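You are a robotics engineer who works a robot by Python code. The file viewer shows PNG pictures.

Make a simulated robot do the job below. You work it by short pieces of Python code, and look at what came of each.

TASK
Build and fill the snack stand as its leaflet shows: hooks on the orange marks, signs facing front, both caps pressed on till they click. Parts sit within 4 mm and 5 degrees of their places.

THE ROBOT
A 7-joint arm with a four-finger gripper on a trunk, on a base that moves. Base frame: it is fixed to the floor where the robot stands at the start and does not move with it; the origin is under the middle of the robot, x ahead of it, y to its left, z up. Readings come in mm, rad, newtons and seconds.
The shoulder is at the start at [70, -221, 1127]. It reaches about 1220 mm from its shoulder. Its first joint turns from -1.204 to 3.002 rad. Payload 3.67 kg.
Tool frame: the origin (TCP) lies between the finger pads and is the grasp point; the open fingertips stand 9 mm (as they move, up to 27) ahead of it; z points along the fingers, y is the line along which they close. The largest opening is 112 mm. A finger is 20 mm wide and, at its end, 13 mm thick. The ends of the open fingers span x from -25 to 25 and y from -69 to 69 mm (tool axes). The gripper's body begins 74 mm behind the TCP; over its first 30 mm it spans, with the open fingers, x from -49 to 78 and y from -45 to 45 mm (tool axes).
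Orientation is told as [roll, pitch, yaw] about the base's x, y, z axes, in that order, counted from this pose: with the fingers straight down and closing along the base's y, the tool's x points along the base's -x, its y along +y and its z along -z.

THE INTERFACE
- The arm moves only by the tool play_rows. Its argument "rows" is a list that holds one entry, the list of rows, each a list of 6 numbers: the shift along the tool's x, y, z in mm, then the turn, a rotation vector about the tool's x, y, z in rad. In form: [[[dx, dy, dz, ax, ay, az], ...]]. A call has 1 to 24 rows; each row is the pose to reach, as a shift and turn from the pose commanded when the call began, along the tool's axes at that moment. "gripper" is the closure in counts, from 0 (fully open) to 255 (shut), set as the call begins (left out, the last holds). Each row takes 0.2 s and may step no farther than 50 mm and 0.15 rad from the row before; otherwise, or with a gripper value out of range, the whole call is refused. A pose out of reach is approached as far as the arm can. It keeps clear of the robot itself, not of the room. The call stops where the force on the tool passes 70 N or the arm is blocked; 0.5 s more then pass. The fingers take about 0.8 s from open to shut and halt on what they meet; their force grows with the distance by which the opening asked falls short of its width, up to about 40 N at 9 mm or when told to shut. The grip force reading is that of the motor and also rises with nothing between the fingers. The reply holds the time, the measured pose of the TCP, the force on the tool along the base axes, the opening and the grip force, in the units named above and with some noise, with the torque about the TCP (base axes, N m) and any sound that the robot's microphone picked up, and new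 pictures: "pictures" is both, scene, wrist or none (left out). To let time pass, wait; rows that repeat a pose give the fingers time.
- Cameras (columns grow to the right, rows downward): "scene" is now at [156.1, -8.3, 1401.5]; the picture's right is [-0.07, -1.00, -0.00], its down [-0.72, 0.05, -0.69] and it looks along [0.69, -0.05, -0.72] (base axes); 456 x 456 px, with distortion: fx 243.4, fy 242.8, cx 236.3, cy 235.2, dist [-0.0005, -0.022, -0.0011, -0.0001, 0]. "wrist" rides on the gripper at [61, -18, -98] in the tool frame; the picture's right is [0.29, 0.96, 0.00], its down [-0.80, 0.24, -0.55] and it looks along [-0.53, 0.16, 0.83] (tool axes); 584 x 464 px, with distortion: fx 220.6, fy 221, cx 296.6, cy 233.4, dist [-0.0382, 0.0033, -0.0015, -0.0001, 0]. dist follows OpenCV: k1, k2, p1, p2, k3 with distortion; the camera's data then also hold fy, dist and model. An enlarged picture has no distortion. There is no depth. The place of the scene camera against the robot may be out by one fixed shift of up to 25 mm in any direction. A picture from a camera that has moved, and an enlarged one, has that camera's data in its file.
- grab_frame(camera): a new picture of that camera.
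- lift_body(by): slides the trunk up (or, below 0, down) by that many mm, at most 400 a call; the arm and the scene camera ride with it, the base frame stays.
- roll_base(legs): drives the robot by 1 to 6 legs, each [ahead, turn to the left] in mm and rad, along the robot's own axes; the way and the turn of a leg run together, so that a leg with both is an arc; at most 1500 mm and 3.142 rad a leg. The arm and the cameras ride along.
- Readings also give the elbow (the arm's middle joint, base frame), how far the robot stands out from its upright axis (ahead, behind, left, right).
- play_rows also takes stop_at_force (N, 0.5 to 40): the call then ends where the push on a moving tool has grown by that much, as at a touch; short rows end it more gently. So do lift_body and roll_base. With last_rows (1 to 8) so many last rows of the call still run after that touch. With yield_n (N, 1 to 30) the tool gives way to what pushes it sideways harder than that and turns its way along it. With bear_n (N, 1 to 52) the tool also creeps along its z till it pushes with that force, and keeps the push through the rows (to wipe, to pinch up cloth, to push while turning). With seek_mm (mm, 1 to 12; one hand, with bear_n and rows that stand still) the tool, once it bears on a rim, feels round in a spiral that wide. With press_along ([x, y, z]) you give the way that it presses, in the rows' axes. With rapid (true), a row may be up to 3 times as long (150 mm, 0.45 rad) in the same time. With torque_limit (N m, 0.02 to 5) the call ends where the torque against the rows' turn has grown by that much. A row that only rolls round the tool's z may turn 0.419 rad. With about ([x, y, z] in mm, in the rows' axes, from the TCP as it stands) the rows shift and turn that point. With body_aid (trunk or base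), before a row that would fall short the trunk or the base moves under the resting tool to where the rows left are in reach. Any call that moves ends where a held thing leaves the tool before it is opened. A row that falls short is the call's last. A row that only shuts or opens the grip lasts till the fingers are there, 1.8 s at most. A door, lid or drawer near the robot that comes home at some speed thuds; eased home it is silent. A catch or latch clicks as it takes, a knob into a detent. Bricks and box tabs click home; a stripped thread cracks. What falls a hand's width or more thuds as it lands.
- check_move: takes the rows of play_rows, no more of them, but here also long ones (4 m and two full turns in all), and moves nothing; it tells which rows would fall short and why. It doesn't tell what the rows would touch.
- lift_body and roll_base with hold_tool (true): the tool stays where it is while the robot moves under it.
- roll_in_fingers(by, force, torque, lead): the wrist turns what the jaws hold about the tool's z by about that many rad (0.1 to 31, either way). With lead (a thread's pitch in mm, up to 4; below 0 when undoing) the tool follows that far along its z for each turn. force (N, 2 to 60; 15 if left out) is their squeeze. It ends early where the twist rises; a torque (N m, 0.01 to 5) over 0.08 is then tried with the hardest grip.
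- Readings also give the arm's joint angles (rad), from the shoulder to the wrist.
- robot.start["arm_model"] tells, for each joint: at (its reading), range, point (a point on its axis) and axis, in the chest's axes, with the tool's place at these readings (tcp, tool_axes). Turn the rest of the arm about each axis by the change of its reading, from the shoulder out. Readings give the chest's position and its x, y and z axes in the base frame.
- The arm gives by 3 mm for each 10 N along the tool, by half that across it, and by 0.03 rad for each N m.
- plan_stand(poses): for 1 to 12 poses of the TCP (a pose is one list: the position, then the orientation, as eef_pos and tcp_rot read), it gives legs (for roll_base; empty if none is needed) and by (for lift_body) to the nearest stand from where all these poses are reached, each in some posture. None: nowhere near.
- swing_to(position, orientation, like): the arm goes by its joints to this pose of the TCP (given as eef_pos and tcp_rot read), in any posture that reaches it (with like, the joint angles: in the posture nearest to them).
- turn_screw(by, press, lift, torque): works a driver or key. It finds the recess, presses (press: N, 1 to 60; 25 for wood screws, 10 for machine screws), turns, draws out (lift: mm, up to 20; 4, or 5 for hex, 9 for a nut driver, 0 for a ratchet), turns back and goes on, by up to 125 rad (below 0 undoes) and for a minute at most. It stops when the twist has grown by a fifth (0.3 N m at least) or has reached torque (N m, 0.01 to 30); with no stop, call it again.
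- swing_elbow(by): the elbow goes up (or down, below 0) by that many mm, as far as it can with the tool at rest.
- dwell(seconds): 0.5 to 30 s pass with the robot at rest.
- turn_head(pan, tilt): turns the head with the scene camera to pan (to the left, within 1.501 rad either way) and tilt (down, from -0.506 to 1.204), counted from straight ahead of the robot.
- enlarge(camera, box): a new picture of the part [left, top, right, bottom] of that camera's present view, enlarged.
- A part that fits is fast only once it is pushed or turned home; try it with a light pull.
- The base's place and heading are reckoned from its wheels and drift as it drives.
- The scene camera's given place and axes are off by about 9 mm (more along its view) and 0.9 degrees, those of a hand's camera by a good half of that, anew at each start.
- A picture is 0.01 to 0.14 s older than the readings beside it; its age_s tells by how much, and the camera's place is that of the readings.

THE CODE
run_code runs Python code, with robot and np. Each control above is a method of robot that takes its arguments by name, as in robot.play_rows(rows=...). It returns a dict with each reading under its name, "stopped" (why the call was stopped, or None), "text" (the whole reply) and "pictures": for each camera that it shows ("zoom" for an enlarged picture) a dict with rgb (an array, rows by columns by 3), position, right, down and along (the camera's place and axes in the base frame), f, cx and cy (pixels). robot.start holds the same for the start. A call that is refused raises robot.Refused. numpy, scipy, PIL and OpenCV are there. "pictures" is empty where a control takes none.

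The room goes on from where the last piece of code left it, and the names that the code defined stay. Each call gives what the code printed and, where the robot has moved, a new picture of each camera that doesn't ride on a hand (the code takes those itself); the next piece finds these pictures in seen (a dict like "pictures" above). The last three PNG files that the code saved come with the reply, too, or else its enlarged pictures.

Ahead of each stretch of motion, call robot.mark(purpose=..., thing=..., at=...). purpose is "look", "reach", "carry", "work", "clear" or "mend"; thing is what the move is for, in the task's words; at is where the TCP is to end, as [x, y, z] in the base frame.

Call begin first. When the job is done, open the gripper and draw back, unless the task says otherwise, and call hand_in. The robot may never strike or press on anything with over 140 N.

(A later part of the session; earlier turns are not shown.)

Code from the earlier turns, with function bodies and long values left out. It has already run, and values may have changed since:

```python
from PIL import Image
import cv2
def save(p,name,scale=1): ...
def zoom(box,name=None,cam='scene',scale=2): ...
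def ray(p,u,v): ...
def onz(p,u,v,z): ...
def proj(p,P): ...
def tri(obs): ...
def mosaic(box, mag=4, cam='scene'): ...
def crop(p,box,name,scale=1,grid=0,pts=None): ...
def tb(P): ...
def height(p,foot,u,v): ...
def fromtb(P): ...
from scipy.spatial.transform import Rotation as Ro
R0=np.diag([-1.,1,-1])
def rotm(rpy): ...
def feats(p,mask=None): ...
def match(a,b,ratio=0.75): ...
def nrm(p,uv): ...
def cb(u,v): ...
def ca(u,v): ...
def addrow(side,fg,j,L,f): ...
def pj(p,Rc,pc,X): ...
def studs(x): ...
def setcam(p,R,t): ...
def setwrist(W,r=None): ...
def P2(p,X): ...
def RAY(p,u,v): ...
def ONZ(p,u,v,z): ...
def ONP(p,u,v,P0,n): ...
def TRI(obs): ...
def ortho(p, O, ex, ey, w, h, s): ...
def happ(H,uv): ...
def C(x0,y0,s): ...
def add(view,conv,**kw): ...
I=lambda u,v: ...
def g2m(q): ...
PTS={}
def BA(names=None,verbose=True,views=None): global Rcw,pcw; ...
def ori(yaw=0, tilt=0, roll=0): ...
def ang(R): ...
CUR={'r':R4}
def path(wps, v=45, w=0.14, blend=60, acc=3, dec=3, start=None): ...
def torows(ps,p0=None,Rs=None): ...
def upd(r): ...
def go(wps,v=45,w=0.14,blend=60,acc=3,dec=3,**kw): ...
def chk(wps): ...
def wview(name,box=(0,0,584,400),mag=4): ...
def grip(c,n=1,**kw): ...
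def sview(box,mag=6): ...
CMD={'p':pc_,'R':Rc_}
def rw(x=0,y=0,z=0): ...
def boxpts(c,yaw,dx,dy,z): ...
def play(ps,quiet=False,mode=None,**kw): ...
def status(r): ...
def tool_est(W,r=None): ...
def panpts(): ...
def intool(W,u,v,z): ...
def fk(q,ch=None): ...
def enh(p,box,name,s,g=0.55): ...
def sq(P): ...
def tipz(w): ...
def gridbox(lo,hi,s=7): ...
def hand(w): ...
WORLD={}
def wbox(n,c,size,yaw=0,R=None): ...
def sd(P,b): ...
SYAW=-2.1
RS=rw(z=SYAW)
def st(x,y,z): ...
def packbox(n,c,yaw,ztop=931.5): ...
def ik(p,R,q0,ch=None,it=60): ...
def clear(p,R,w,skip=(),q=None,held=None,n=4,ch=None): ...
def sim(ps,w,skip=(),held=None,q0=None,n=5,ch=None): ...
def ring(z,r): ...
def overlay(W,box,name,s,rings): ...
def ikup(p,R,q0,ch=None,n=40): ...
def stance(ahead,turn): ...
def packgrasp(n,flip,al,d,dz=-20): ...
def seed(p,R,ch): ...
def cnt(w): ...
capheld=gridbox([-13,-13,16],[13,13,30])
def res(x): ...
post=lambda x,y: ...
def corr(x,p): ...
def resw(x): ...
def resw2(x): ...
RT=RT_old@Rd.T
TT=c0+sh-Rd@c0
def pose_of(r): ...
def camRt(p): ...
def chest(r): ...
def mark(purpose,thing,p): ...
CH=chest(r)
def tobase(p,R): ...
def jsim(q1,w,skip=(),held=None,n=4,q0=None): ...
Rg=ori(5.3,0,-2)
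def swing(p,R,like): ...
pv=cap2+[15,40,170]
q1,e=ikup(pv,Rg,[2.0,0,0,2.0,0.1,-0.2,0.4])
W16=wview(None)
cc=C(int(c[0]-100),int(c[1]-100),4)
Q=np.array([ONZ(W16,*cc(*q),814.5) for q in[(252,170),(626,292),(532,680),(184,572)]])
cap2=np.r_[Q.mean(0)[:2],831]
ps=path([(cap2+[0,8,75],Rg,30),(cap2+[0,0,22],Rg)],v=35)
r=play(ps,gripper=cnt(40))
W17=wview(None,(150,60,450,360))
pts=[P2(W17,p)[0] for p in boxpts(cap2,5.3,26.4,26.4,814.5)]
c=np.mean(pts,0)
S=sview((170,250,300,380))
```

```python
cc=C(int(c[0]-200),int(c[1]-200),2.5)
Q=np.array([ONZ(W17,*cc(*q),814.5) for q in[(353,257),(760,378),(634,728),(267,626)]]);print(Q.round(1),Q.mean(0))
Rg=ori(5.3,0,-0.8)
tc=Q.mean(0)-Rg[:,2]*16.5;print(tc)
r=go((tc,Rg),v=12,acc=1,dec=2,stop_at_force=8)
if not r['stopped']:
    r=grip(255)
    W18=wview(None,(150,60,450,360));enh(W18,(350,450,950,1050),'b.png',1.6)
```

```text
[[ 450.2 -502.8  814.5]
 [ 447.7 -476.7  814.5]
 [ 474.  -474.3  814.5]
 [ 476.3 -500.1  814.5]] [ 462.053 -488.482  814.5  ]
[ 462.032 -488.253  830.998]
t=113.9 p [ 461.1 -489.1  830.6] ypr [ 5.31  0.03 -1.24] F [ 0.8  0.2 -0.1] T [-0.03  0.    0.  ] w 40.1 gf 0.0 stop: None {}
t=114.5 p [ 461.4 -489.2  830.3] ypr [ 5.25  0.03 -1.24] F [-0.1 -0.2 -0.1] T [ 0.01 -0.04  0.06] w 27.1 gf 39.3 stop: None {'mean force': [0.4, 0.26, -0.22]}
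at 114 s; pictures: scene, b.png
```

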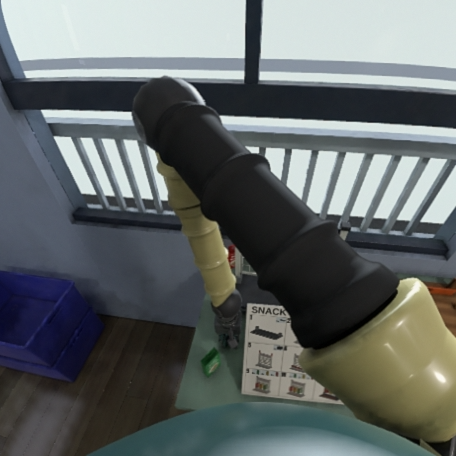

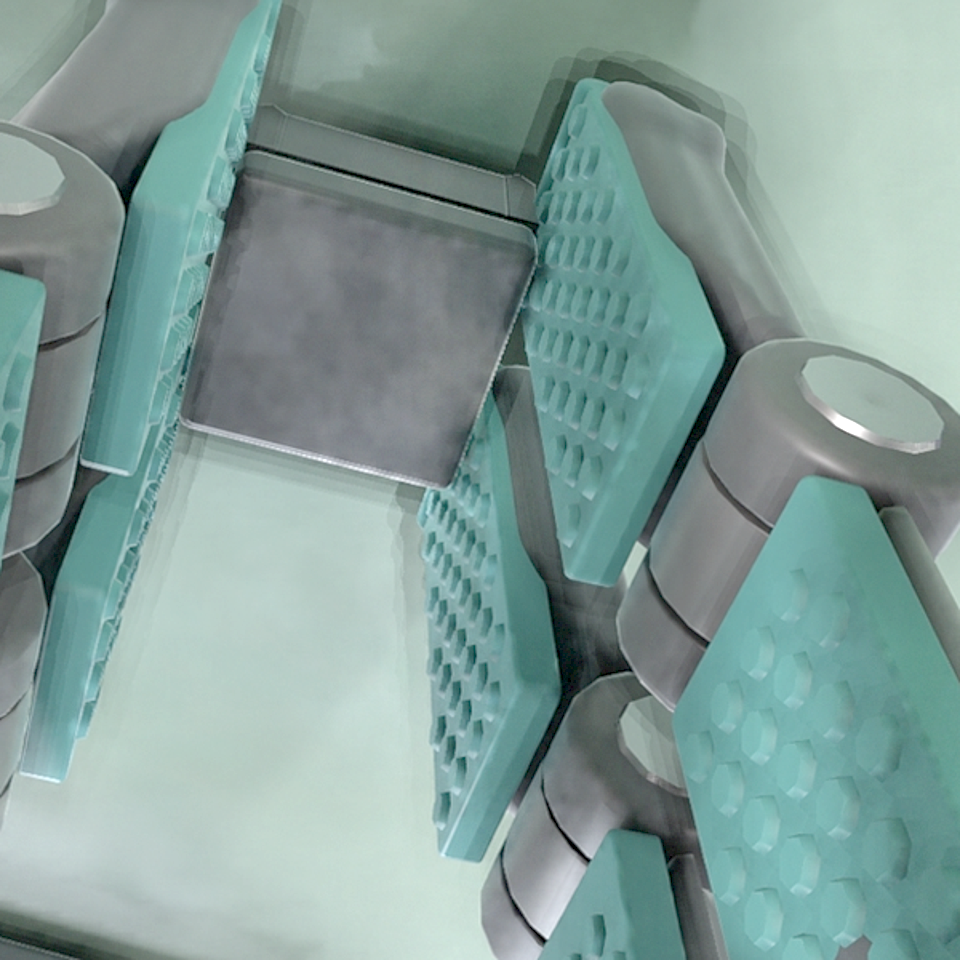

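```python
cc=C(350,450,1.6)
Q=np.array([intool(W18,*cc(*q),15.8) for q in[(238,167),(541,242),(448,490),(178,424)]]);print(Q.round(1),Q.mean(0))
print(capheld.min(0),capheld.max(0))
Rp=ori(SYAW);p0=CUR['p'].copy();hov=np.array([714.6,-475.2,1172+75])
mark('carry','second cap',[714.6,-475.2,1194.5])
ps=path([(p0+[0,6,60],CUR['R'],30),(p0+[50,30,260],ori(3,0,-1),120),(hov+[-70,5,25],Rp,60),(hov,Rp)])
sim(ps,27,skip=('capL','finger:table','held:table'),held=capheld)
r=play(ps);print(r['joint angles'])
W19=wview(None,(150,60,450,360))
pts=[P2(W19,p)[0] for p in boxpts(hov,SYAW,20,20,1172)]
c=np.mean(pts,0);crop(W19,(c[0]-250,c[1]-250,c[0]+350,c[1]+350),'b.png',2,pts=pts);print(c)
```

```text
[[ 13.  -13.   15.8]
 [ 13.7  13.1  15.8]
 [-13.4  13.2  15.8]
 [-13.3 -12.9  15.8]] [ 0.008  0.09  15.8  ]
[-13. -13.  16.] [13. 13. 30.]
15 rows; ik err 0.0 q [ 2.59  0.25  0.04  1.87 -0.35 -0.74  0.79] [(14.4, 'forearm', 'leaflet', 0), (15.6, 'body', 'leaflet', 0), (16.1, 'cam', 'leaflet', 0), (27.2, 'knuckle', 'leaflet', 3), (37.7, 'cam', 'g2t', 0)]
t=117.9 p [ 715.3 -476.  1246.3] ypr [-1.96 -0.04 -0.18] F [-0.9 -0.1  0.3] T [ 0.01  0.01 -0.04] w 27.1 gf 39.8 stop: None {}
[2.594, 0.236, 0.033, 1.874, -0.33, -0.742, 0.773]
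[586.207 509.132]
at 118 s; pictures: scene, b.png
```

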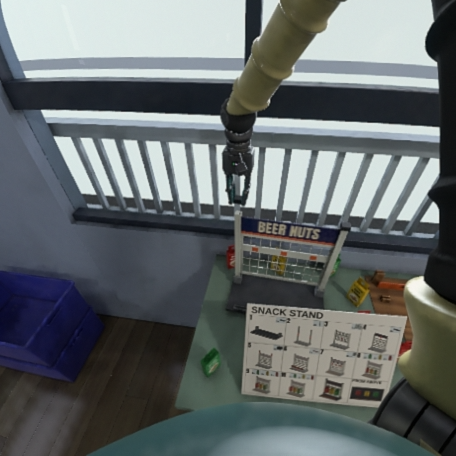

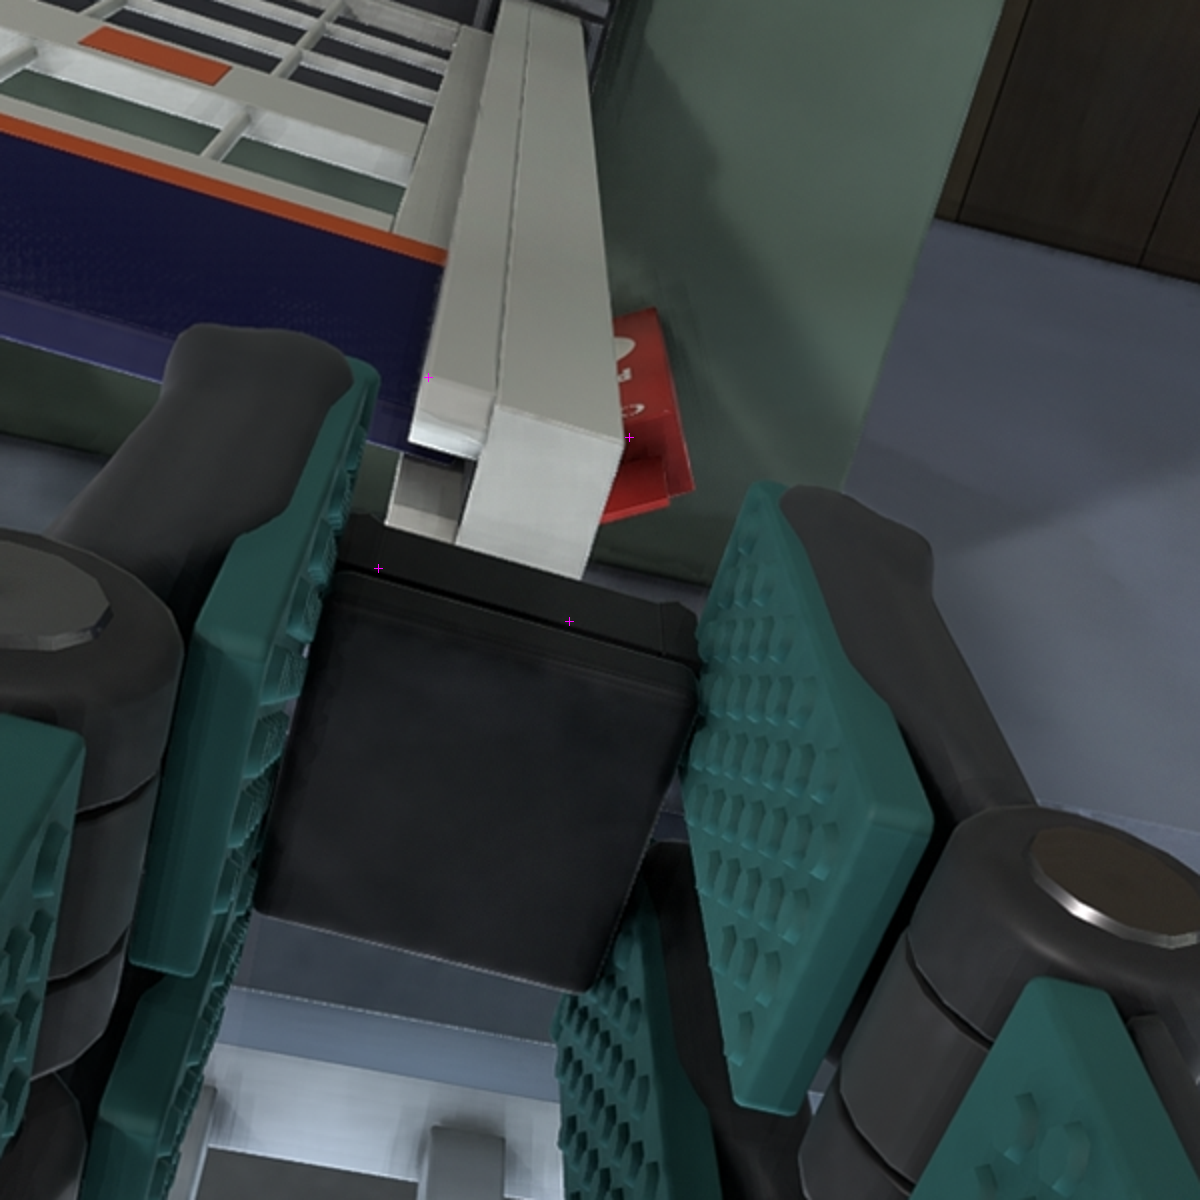

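```python
cc=C(int(c[0]-250),int(c[1]-250),2)
Q=np.array([ONZ(W19,*cc(*q),1172) for q in[(425,376),(624,438)]]);print(Q.round(1));pL=Q.mean(0)+RS@[10,0,0];print(pL)
r=go((np.r_[pL[:2],1207],Rp),v=16,acc=1,dec=2,stop_at_force=8)
W20=wview(None,(150,60,450,360))
pts=[P2(W20,p)[0] for p in boxpts(pL,SYAW,20,20,1172)]
c=np.mean(pts,0);enh(W20,(c[0]-200,c[1]-250,c[0]+250,c[1]+200),'b.png',2.4);print(c,np.round((np.array(pts)-[int(c[0]-200),int(c[1]-250)])*2.4))
S=sview((215,180,265,230),mag=9);crop(S,(0,0,S['rgb'].shape[1],S['rgb'].shape[0]),'a.png',2)
```

```text
[[ 704.2 -485.1 1172. ]
 [ 705.2 -465.3 1172. ]]
[ 714.724 -475.551 1172.   ]
t=119.9 p [ 713.9 -476.4 1208.8] ypr [-2.32 -0.01  0.03] F [-0.3  0.   0.6] T [ 0.    0.03 -0.01] w 27.1 gf 40.0 stop: None {}
[577.246 599.913] [[581. 766.]
 [304. 697.]
 [371. 433.]
 [667. 514.]]
at 120 s; pictures: scene, b.png, a.png
```

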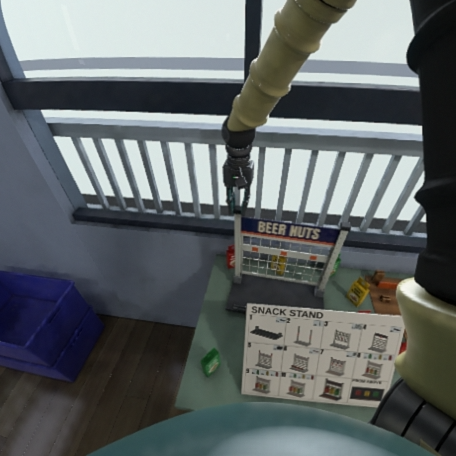

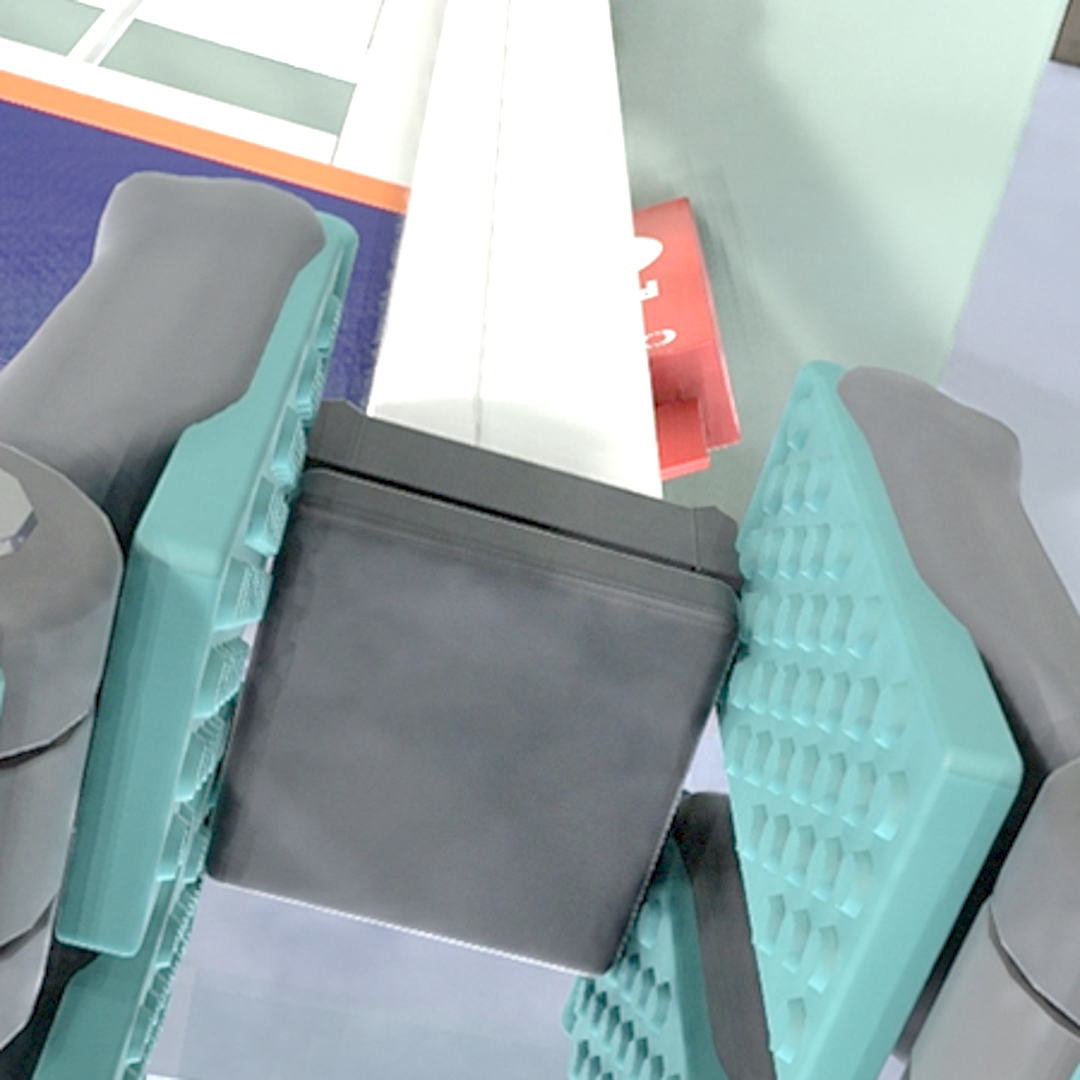

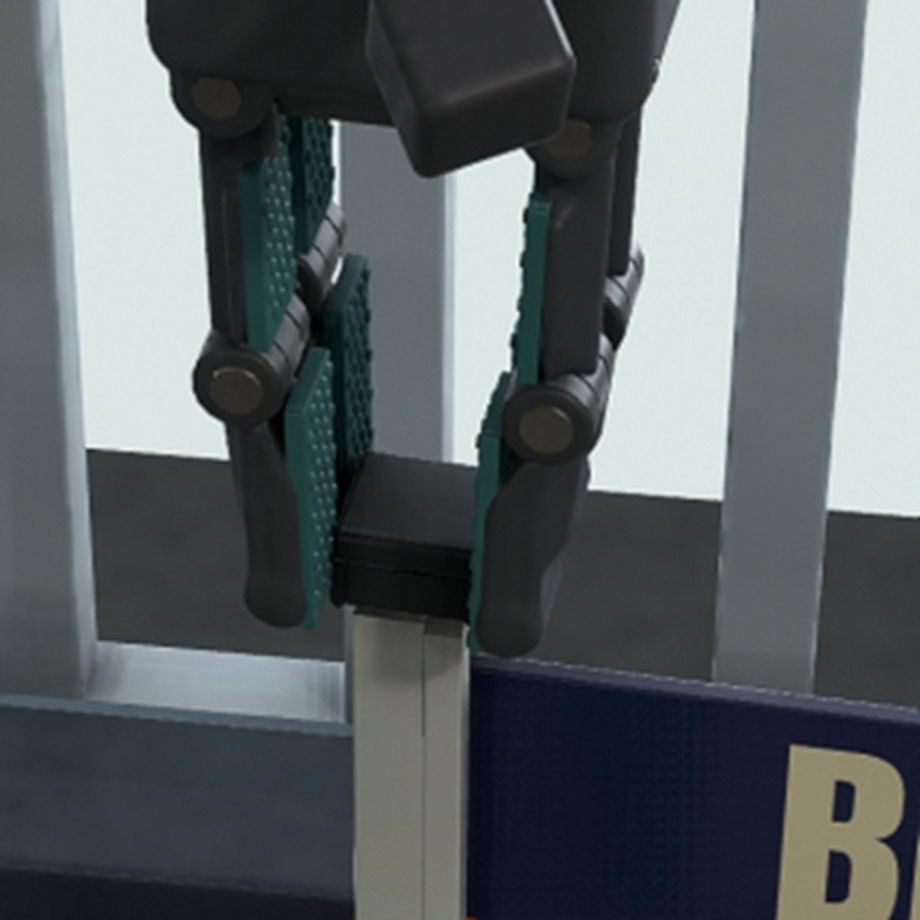

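```python
mark('work','second cap',np.r_[pL[:2],1194])
r=go([(np.r_[pL[:2],1203],Rp,0),(np.r_[pL[:2],1188],Rp)],v=2.5,acc=1,dec=1,stop_at_force=10)
print(r['text'][:600])
```

```text
t=122.3 p [ 714.8 -474.6 1195.5] ypr [-2.31  0.07 -0.48] F [ 0.1 -1.2  1.5] T [-0.16 -0.01  0.01] w 27.1 gf 39.4 stop: stopped in row 9: the force on the tool changed by as much as was asked; the commanded pos {'heard': 'snap'}
clock: 122.3
eef_pos: [833.3, 164.4, 1196.1]
tcp_rot: [-0.008, 0.0, 0.745]
wrist_force: [0.9, -0.8, 1.5]
wrist_torque: [-0.11, -0.12, 0.01]
gripper_width: 27.1
grasp_force: 39.4
joint angles: [2.517, 0.227, 0.03, 1.885, -0.346, -0.658, 0.796]
elbow: [806.1, -150.3, 1776.1]
joints allow a turn about the tool's z of: [2.618, -4.363]
trunk travel left (down, up): [-836.0, 4.0]
robot x, y, heading: [397.6, -476.8, 1.373]
stands out: [775.0, 280.0, 300.0, 409.0]
chest position: [399.5, -475.0, 1387.1]
chest axes: [[0.1967, 0.9805, 0.0002], [-0.9805, 0.1967, 0.0002], [0.0001, -0.0002, 1.0]]
head pan
at 122 s; pictures: scene
```

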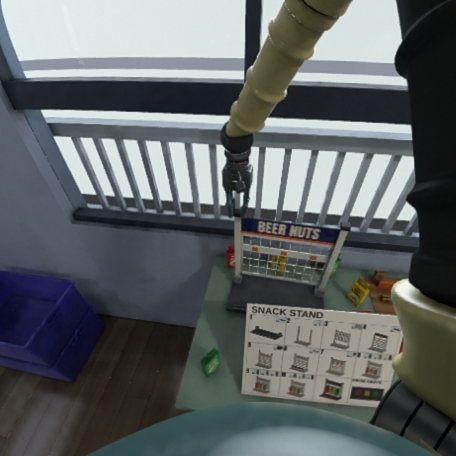

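```python
Sa=sview((215,180,265,230),mag=9)
p0=CUR['p'].copy();R0c=CUR['R'].copy()
r=play([(p0+[0,0,1.5],R0c),(p0+[0,0,3],R0c),(p0+[0,0,3],R0c),(p0+[0,0,3],R0c)])
Sb=sview((215,180,265,230),mag=9)
Image.fromarray(np.hstack([cv2.resize(s['rgb'][:450,:450],(900,900),interpolation=cv2.INTER_CUBIC) for s in(Sa,Sb)])).save('a.png')
```

```text
t=123.1 p [ 715.6 -474.5 1194.3] ypr [-1.83 -0.09 -0.39] F [-0.2 -0.6 -4.4] T [-0.26  0.01  0.  ] w 27.1 gf 40.0 stop: None {'mean force': [0.58, -0.47, -3.63]}
at 123 s; pictures: scene, a.png
```

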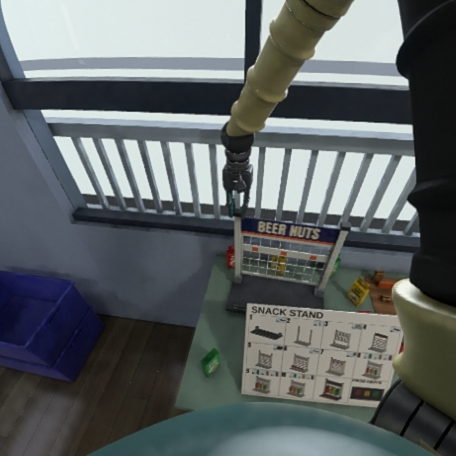

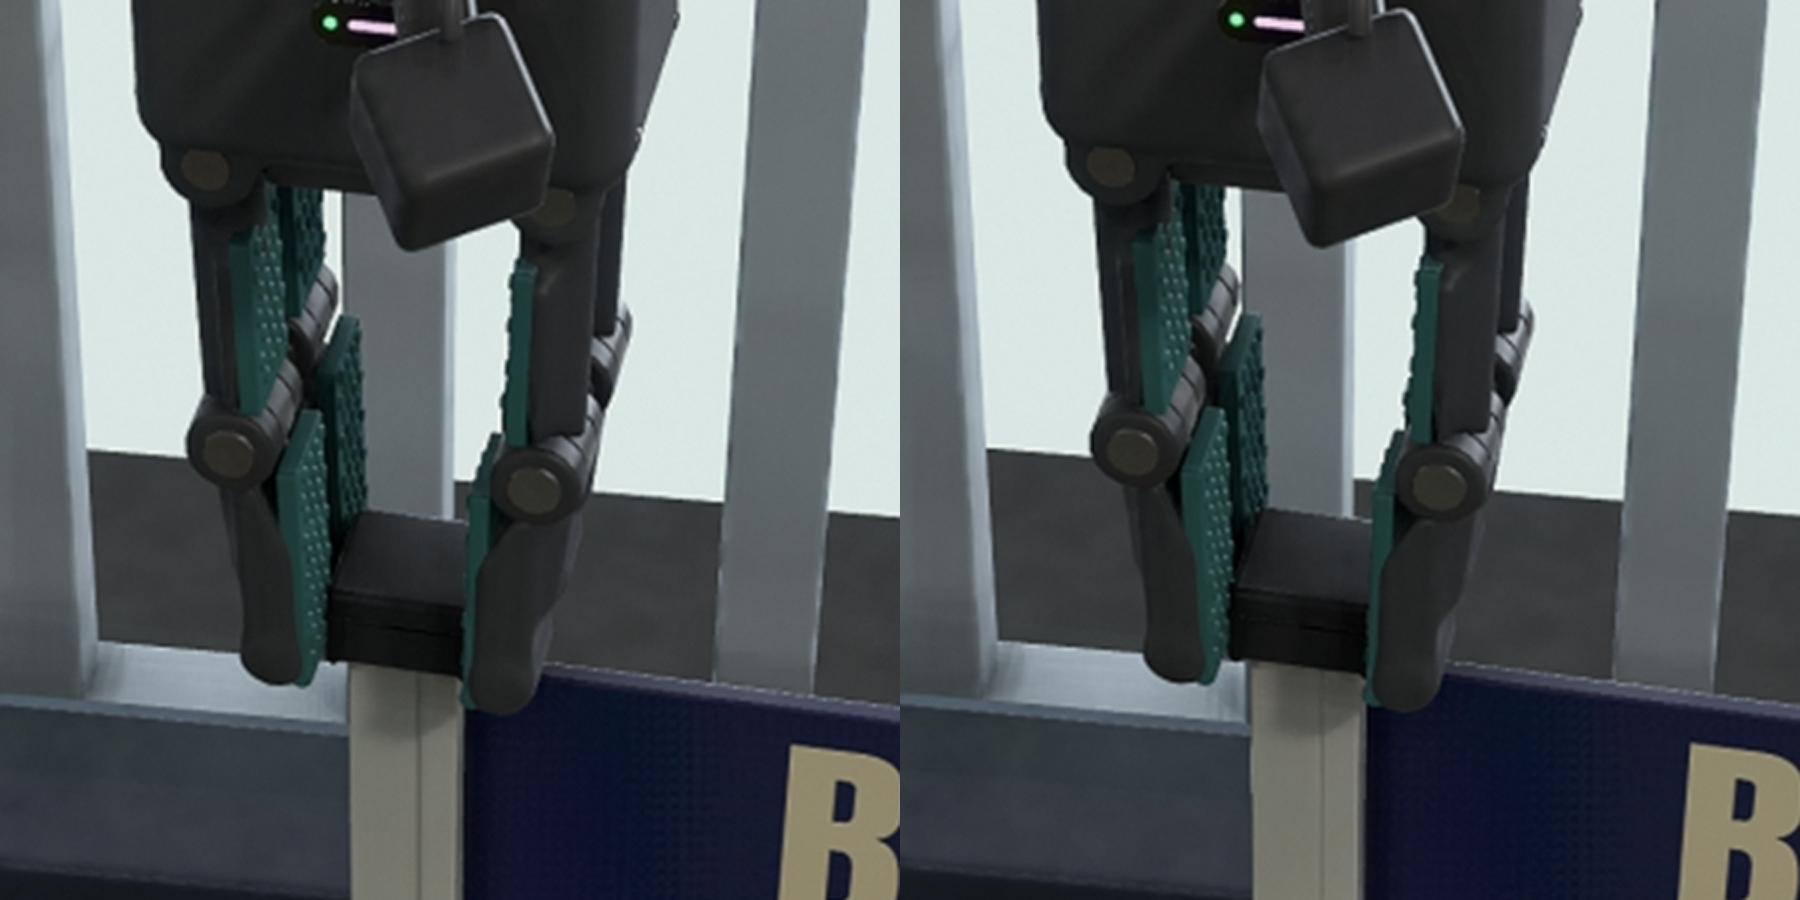

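```python
mark('clear','second cap',p0+[0,0,55])
r=play([(CUR['p']+[0,0,-2],CUR['R'])]*2,quiet=True)
r=grip(cnt(44))
WORLD['capL']=(np.array([714.8,-475,1172.]),np.array([13.5,13.5,8]),RS)
Rs_=ori(-88.5);stc=np.array([788.2,-1199.3,847])
p0=CUR['p'].copy()
ps=path([(p0+[0,0,62],CUR['R'],25),(np.array([735,-900,1262]),ori(-55),150),(stc+[0,15,270],Rs_)])
q=sim(ps[2:],44,skip=())
ps2=path([(stc,Rs_)],start=ps[-1]);sim(ps2,30,q0=q)
print({k:(WORLD[k][0].round(),WORLD[k][1].round()) for k in('board','hookrail','hold1','hold2','ph1','ph2','wallR','beam','glass','sill')})
```

```text
t=124.2 p [ 716.5 -474.6 1194.7] ypr [-1.81 -0.15 -0.  ] F [0.  0.7 0.6] T [ 0.02 -0.01  0.  ] w 44.2 gf 0.0 stop: None {'mean force': [0.11, -0.16, -0.82]}
18 rows; ik err 0.1 q [ 2.75  0.85 -0.94  1.51 -0.16 -0.72  1.08] [(51.0, 'finger', 'capL', 0), (53.3, 'finger', 'capR', 8), (58.0, 'finger', 'postL', 0), (58.1, 'finger', 'postR', 7), (73.6, 'finger', 'grid', 0)]
9 rows; ik err 0.2 q [ 2.21  1.2  -0.46  1.28 -0.28 -0.53  1.14] [(16.8, 'finger', 'board', 8), (19.2, 'finger', 'table', 8), (47.9, 'body', 'wall', 8), (49.4, 'knuckle', 'wall', 8), (53.2, 'knuckle', 'board', 8)]
{'board': (array([  630., -1220.,   802.]), array([230., 190.,   2.])), 'hookrail': (array([  536., -1215.,   835.]), array([  4., 115.,  33.])), 'hold1': (array([  562., -1370.,   826.]), array([16., 16., 24.])), 'hold2': (array([  451., -1373.,   826.]), array([16., 16., 24.])), 'ph1': (array([  812., -1050.,   840.]), array([11., 17., 38.])), 'ph2': (array([  820., -1355.,   840.]), array([11., 17., 38.])), 'wallR': (array([  980., -1815.,  1000.]), array([ 100.,  500., 1000.])), 'beam': (array([ 998., -640., 1500.]), array([ 100., 1500.,  125.])), 'glass': (array([1025., -640., 1000.]), array([ 100., 1500., 1000.])), 'sill':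 (array([ 998., -640.,  470.]), array([ 100., 1500.,  471.]))}
at 124 s; pictures: scene
```

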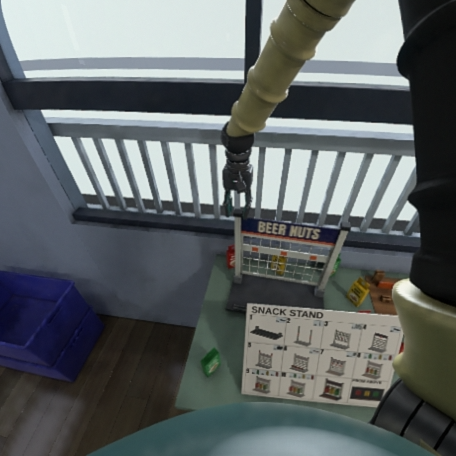

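```python
r=play(ps[:2],quiet=True,mode='inc') if False else None
mark('reach','price strip',stc)
r=play(ps);print(r['joint angles'])
W21=wview('W21')
crop(W21,(0,0,W21['rgb'].shape[1],W21['rgb'].shape[0]),'a.png',0.75,pts=[P2(W21,PTS[k])[0] for k in('stTL','stTR','mkR','mkM','mkL','hLa','hMa','hRa','hkL','hkM','hkR')])
print(P2(W21,[PTS['stTL'],PTS['stTR']]))
```

```text
t=128.7 p [  792.3 -1193.5  1111.1] ypr [-88.32  -0.49  -0.04] F [-0.4  0.6  0. ] T [-0.01 -0.09  0.02] w 44.2 gf 0.0 stop: None {}
[2.731, 0.794, -0.958, 1.571, -0.082, -0.688, 1.037]
[[1395.101  130.678]
 [1178.95   966.706]]
at 129 s; pictures: scene, a.png
```

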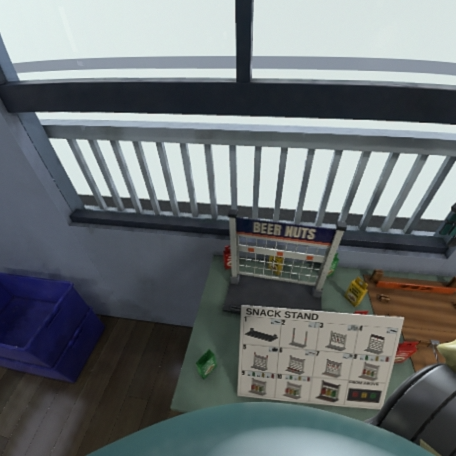

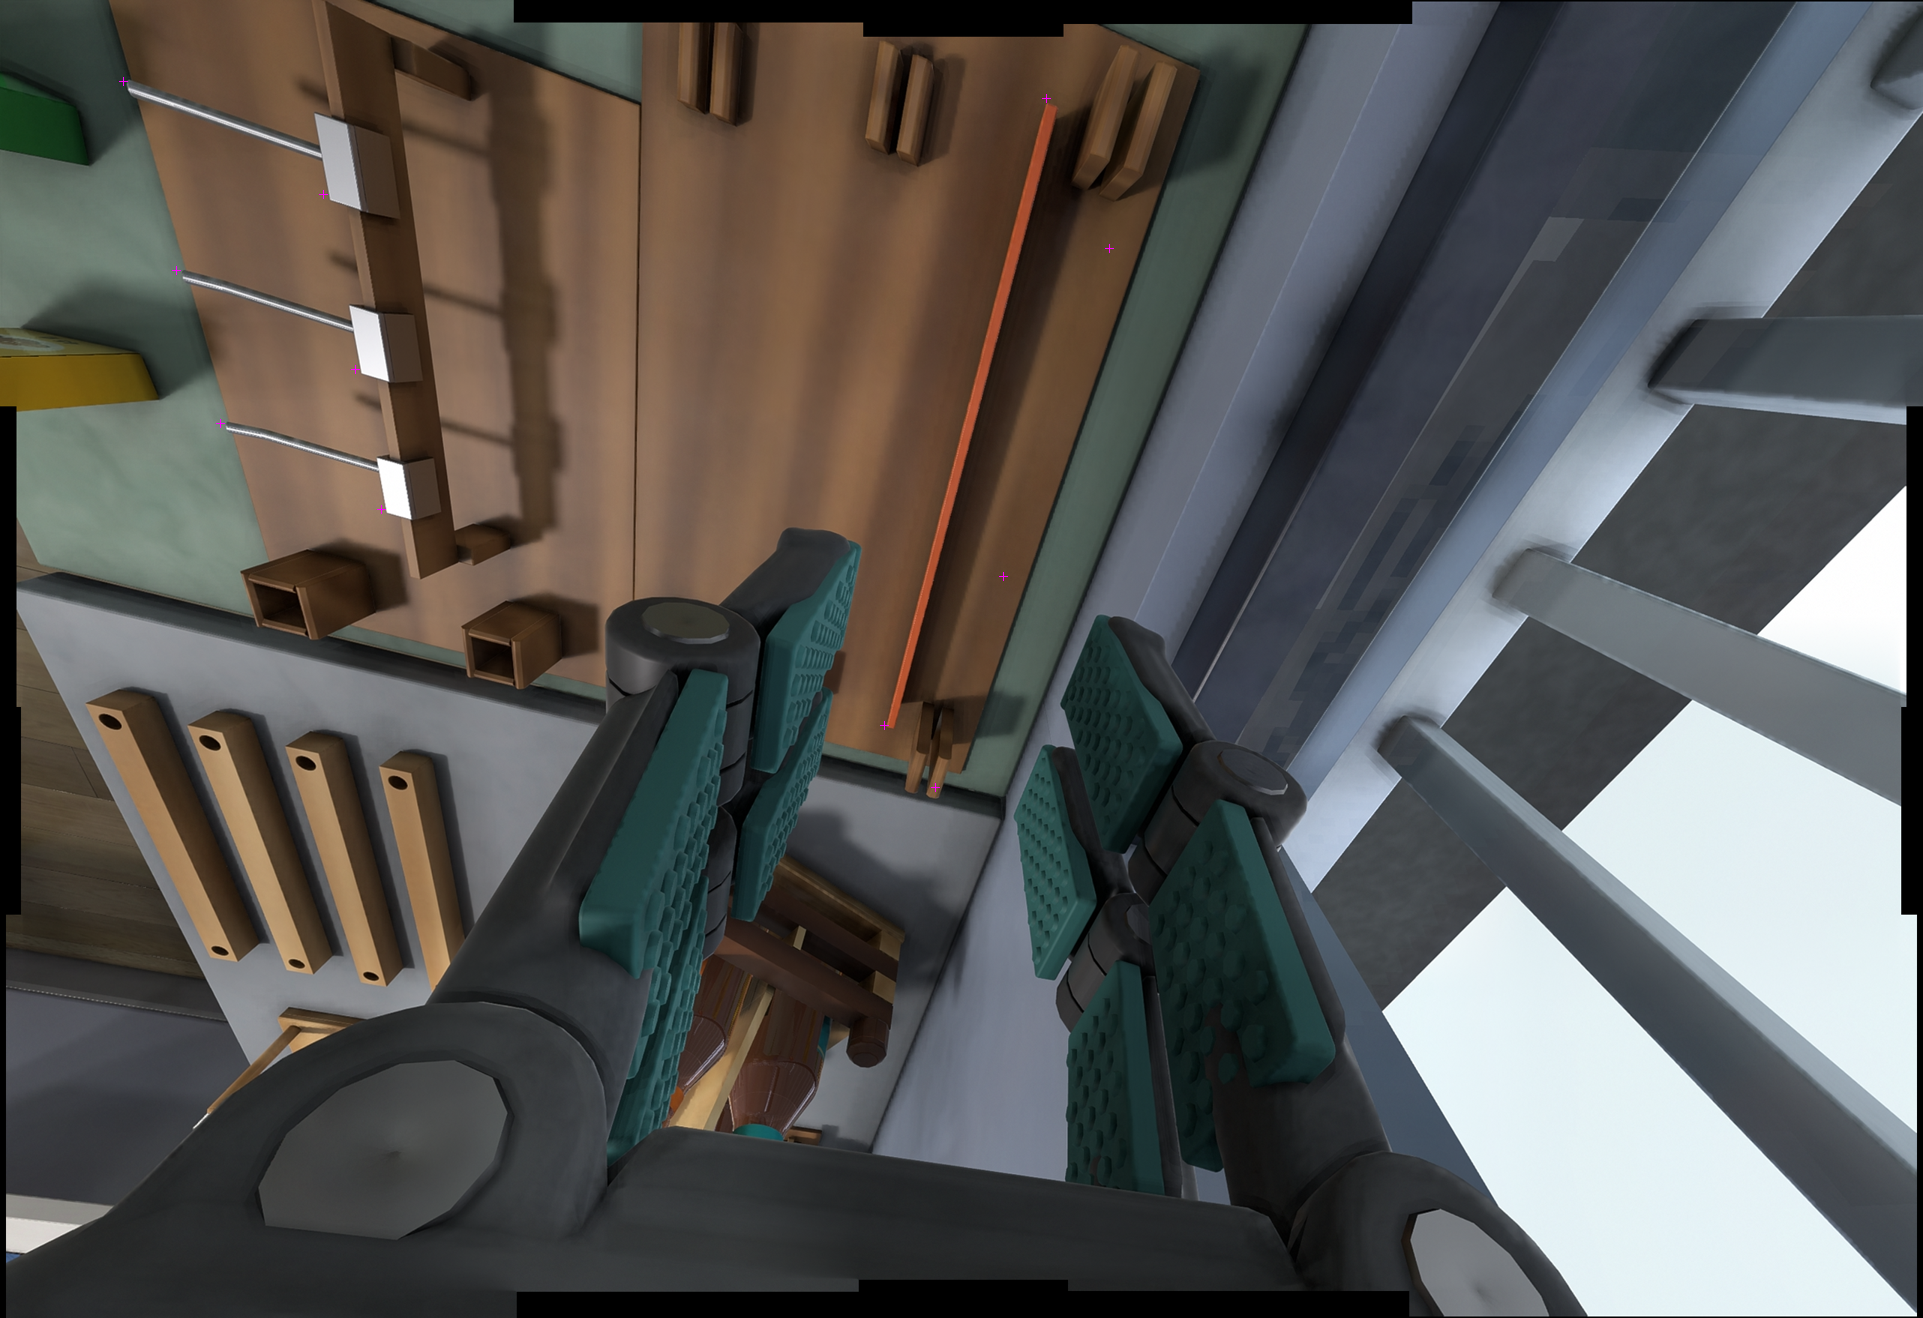

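```python
print(r['text']);print(CMD['p'],ang(CMD['R']))
print(chest(r),CH)
r2=robot.grab_frame(camera='scene');print(r2['text'][:700])
a=crop(W21,(1330,80,1480,230),'a.png',6,pts=[P2(W21,PTS['stTL'])[0]]);crop(W21,(1110,890,1260,1040),'b.png',6,pts=[P2(W21,PTS['stTR'])[0]])
crop(W21,(120,80,640,720),'c.png',2.4,pts=[P2(W21,PTS[k])[0] for k in PTS if k[0]=='h' and k[1] in 'LMRk'])
```

```text
clock: 128.7
eef_pos: [1396.1, -289.5, 1111.5]
tcp_rot: [0.0, 0.01, -0.755]
wrist_force: [-0.7, 0.1, 0.0]
wrist_torque: [0.06, -0.07, 0.02]
gripper_width: 44.2
grasp_force: 0.0
joint angles: [2.731, 0.794, -0.958, 1.571, -0.082, -0.688, 1.037]
elbow: [1042.0, -374.4, 1694.2]
joints allow a turn about the tool's z of: [2.618, -4.189]
trunk travel left (down, up): [-836.0, 4.0]
robot x, y, heading: [397.6, -476.9, 1.373]
stands out: [442.0, 280.0, 301.0, 1013.0]
chest position: [426.3, -481.6, 1389.1]
chest axes: [[0.1967, 0.9805, 0.0001], [-0.9802, 0.1967, 0.0217], [0.0213, -0.0043, 0.9998]]
head pan, tilt: [-0.422, 0.749]
[  788.2 -1184.3  1117. ] [-88.5  -0.    0. ]
(array([ -29.436, -642.992, 1389.1  ]), array([[ 0.833, -0.553,  0.012],
       [ 0.554,  0.833, -0.018],
       [ 0.   ,  0.022,  1.   ]])) (array([ -44.904, -618.868, 1387.7  ]), array([[ 0.832, -0.555,  0.   ],
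       [ 0.555,  0.832, -0.001],
       [ 0.001,  0.001,  1.   ]]))
taken
at 129 s; pictures: a.png, b.png, c.png
```

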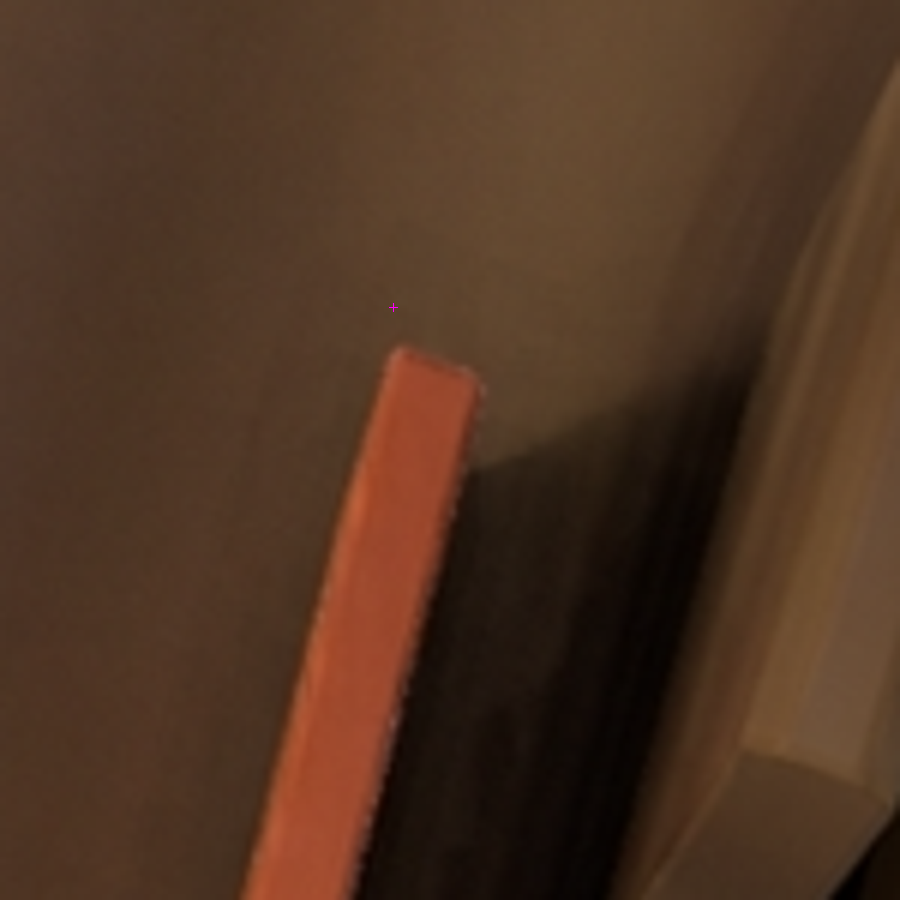

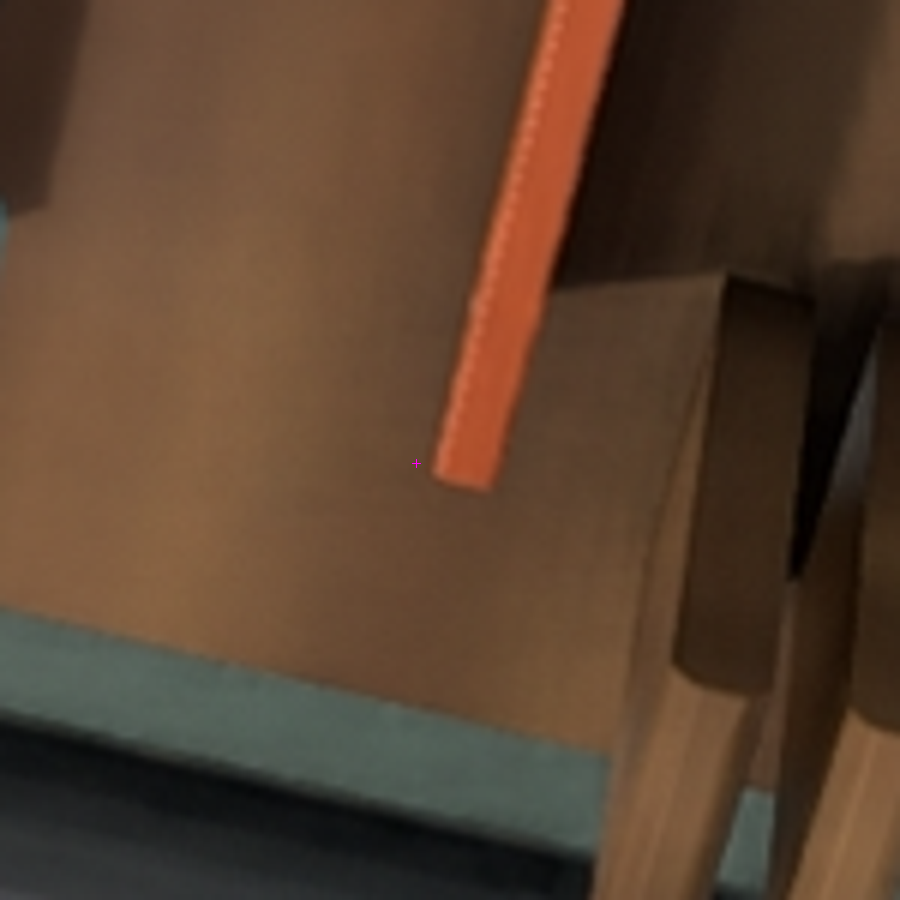

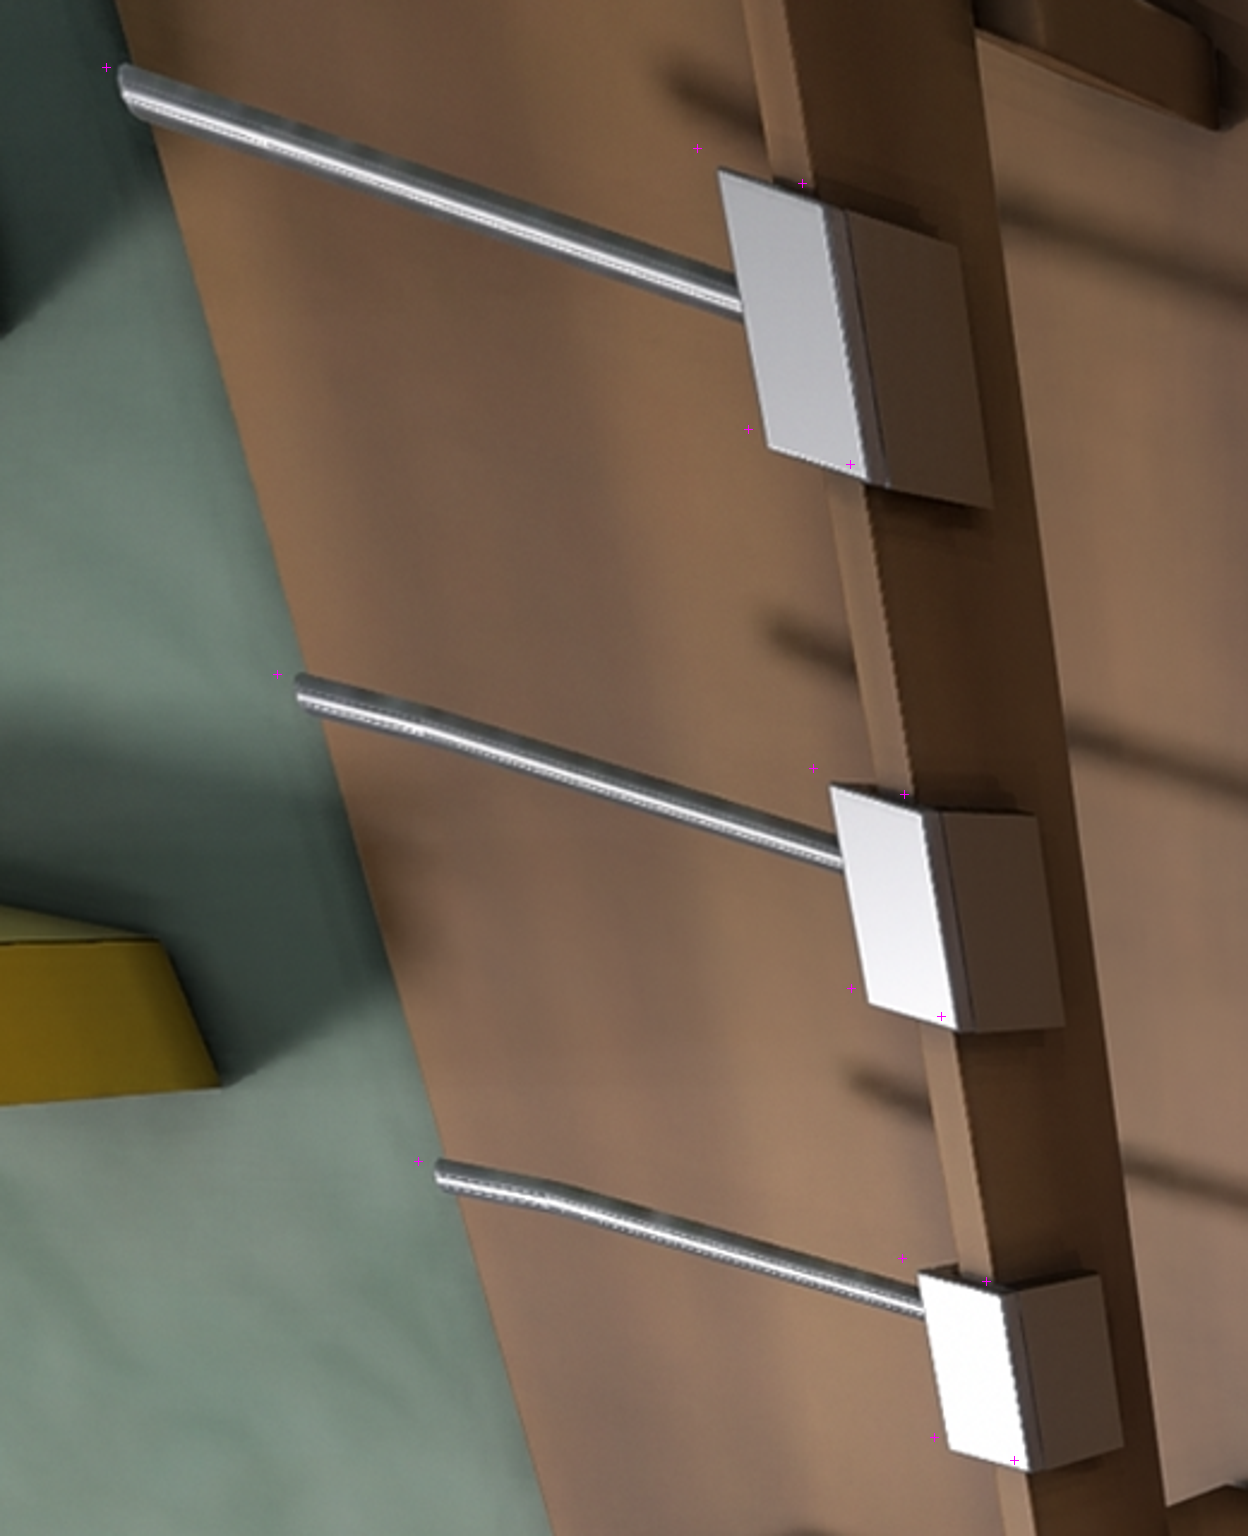

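```python
r=robot.dwell(seconds=0.5);upd(r);status(r);print(r['chest position'],r['chest axes'],r['robot x, y, heading'],r['joint angles'])
print(robot.start['text'][:1500])
```

```text
t=129.2 p [  788.1 -1189.5  1114.7] ypr [-88.51  -0.02   0.01] F [-0.7  1.1 -0.3] T [ 0.01 -0.01  0.01] w 44.2 gf 0.0 stop: None {'mean force': [-0.85, -0.33, -0.2]}
[442.4, -483.4, 1389.5] [[0.1968, 0.9804, -0.0001], [-0.9799, 0.1967, 0.0328], [0.0322, -0.0064, 0.9995]] [397.7, -476.9, 1.373] [2.747, 0.747, -0.972, 1.634, -0.079, -0.654, 1.051]
clock: 0.0
eef_pos: [524.8, -498.4, 1102.2]
tcp_rot: [-0.001, 0.001, 0.0]
wrist_force: [-0.5, 0.4, -1.3]
wrist_torque: [0.0, 0.0, 0.01]
gripper_width: 111.8
grasp_force: 0.0
joint angles: [2.96, 0.152, -0.513, 2.089, -0.058, -0.82, -0.492]
elbow: [194.2, -318.7, 1626.3]
trunk travel left (down, up): [-575.0, 265.0]
robot x, y, heading: [3.5, 2.7, 0.0]
stands out: [593.0, 280.0, 300.0, 577.0]
chest position: [0.2, -0.5, 1126.1]
chest axes: [[1.0, 0.0, -0.0001], [0.0, 1.0, 0.0004], [0.0001, -0.0004, 1.0]]
head pan, tilt: [-0.072, 0.81]
at 129 s; pictures: scene
```

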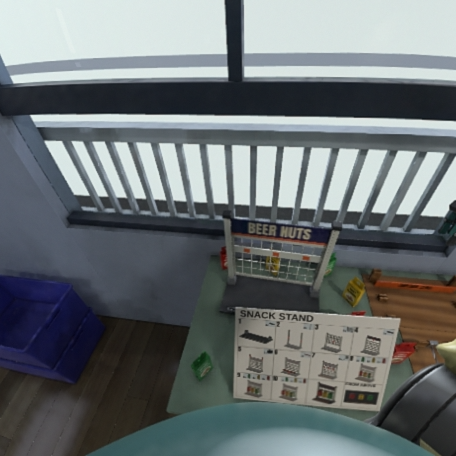

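```python
mark('mend','arm drawn in, robot leaned',[570,-920,1190])
r=go((np.array([570,-920,1190.]),ori(-88.5)),v=42,acc=2,dec=4)
print(r['chest position'],r['chest axes'],r['robot x, y, heading'],r['joint angles'],r['stands out'])
```

```text
t=132.6 p [ 568.6 -918.7 1189.5] ypr [-88.34  -0.07  -0.17] F [-0.2  0.2  0.4] T [-0.04  0.01  0.03] w 44.2 gf 0.0 stop: None {}
[399.6, -474.2, 1389.0] [[0.1968, 0.9805, -0.0003], [-0.9805, 0.1968, 0.0009], [0.0009, 0.0001, 1.0]] [397.6, -476.8, 1.373] [2.868, 0.335, -0.885, 2.34, 0.028, -0.375, 1.175] [411.0, 280.0, 300.0, 659.0]
at 133 s; pictures: scene
```

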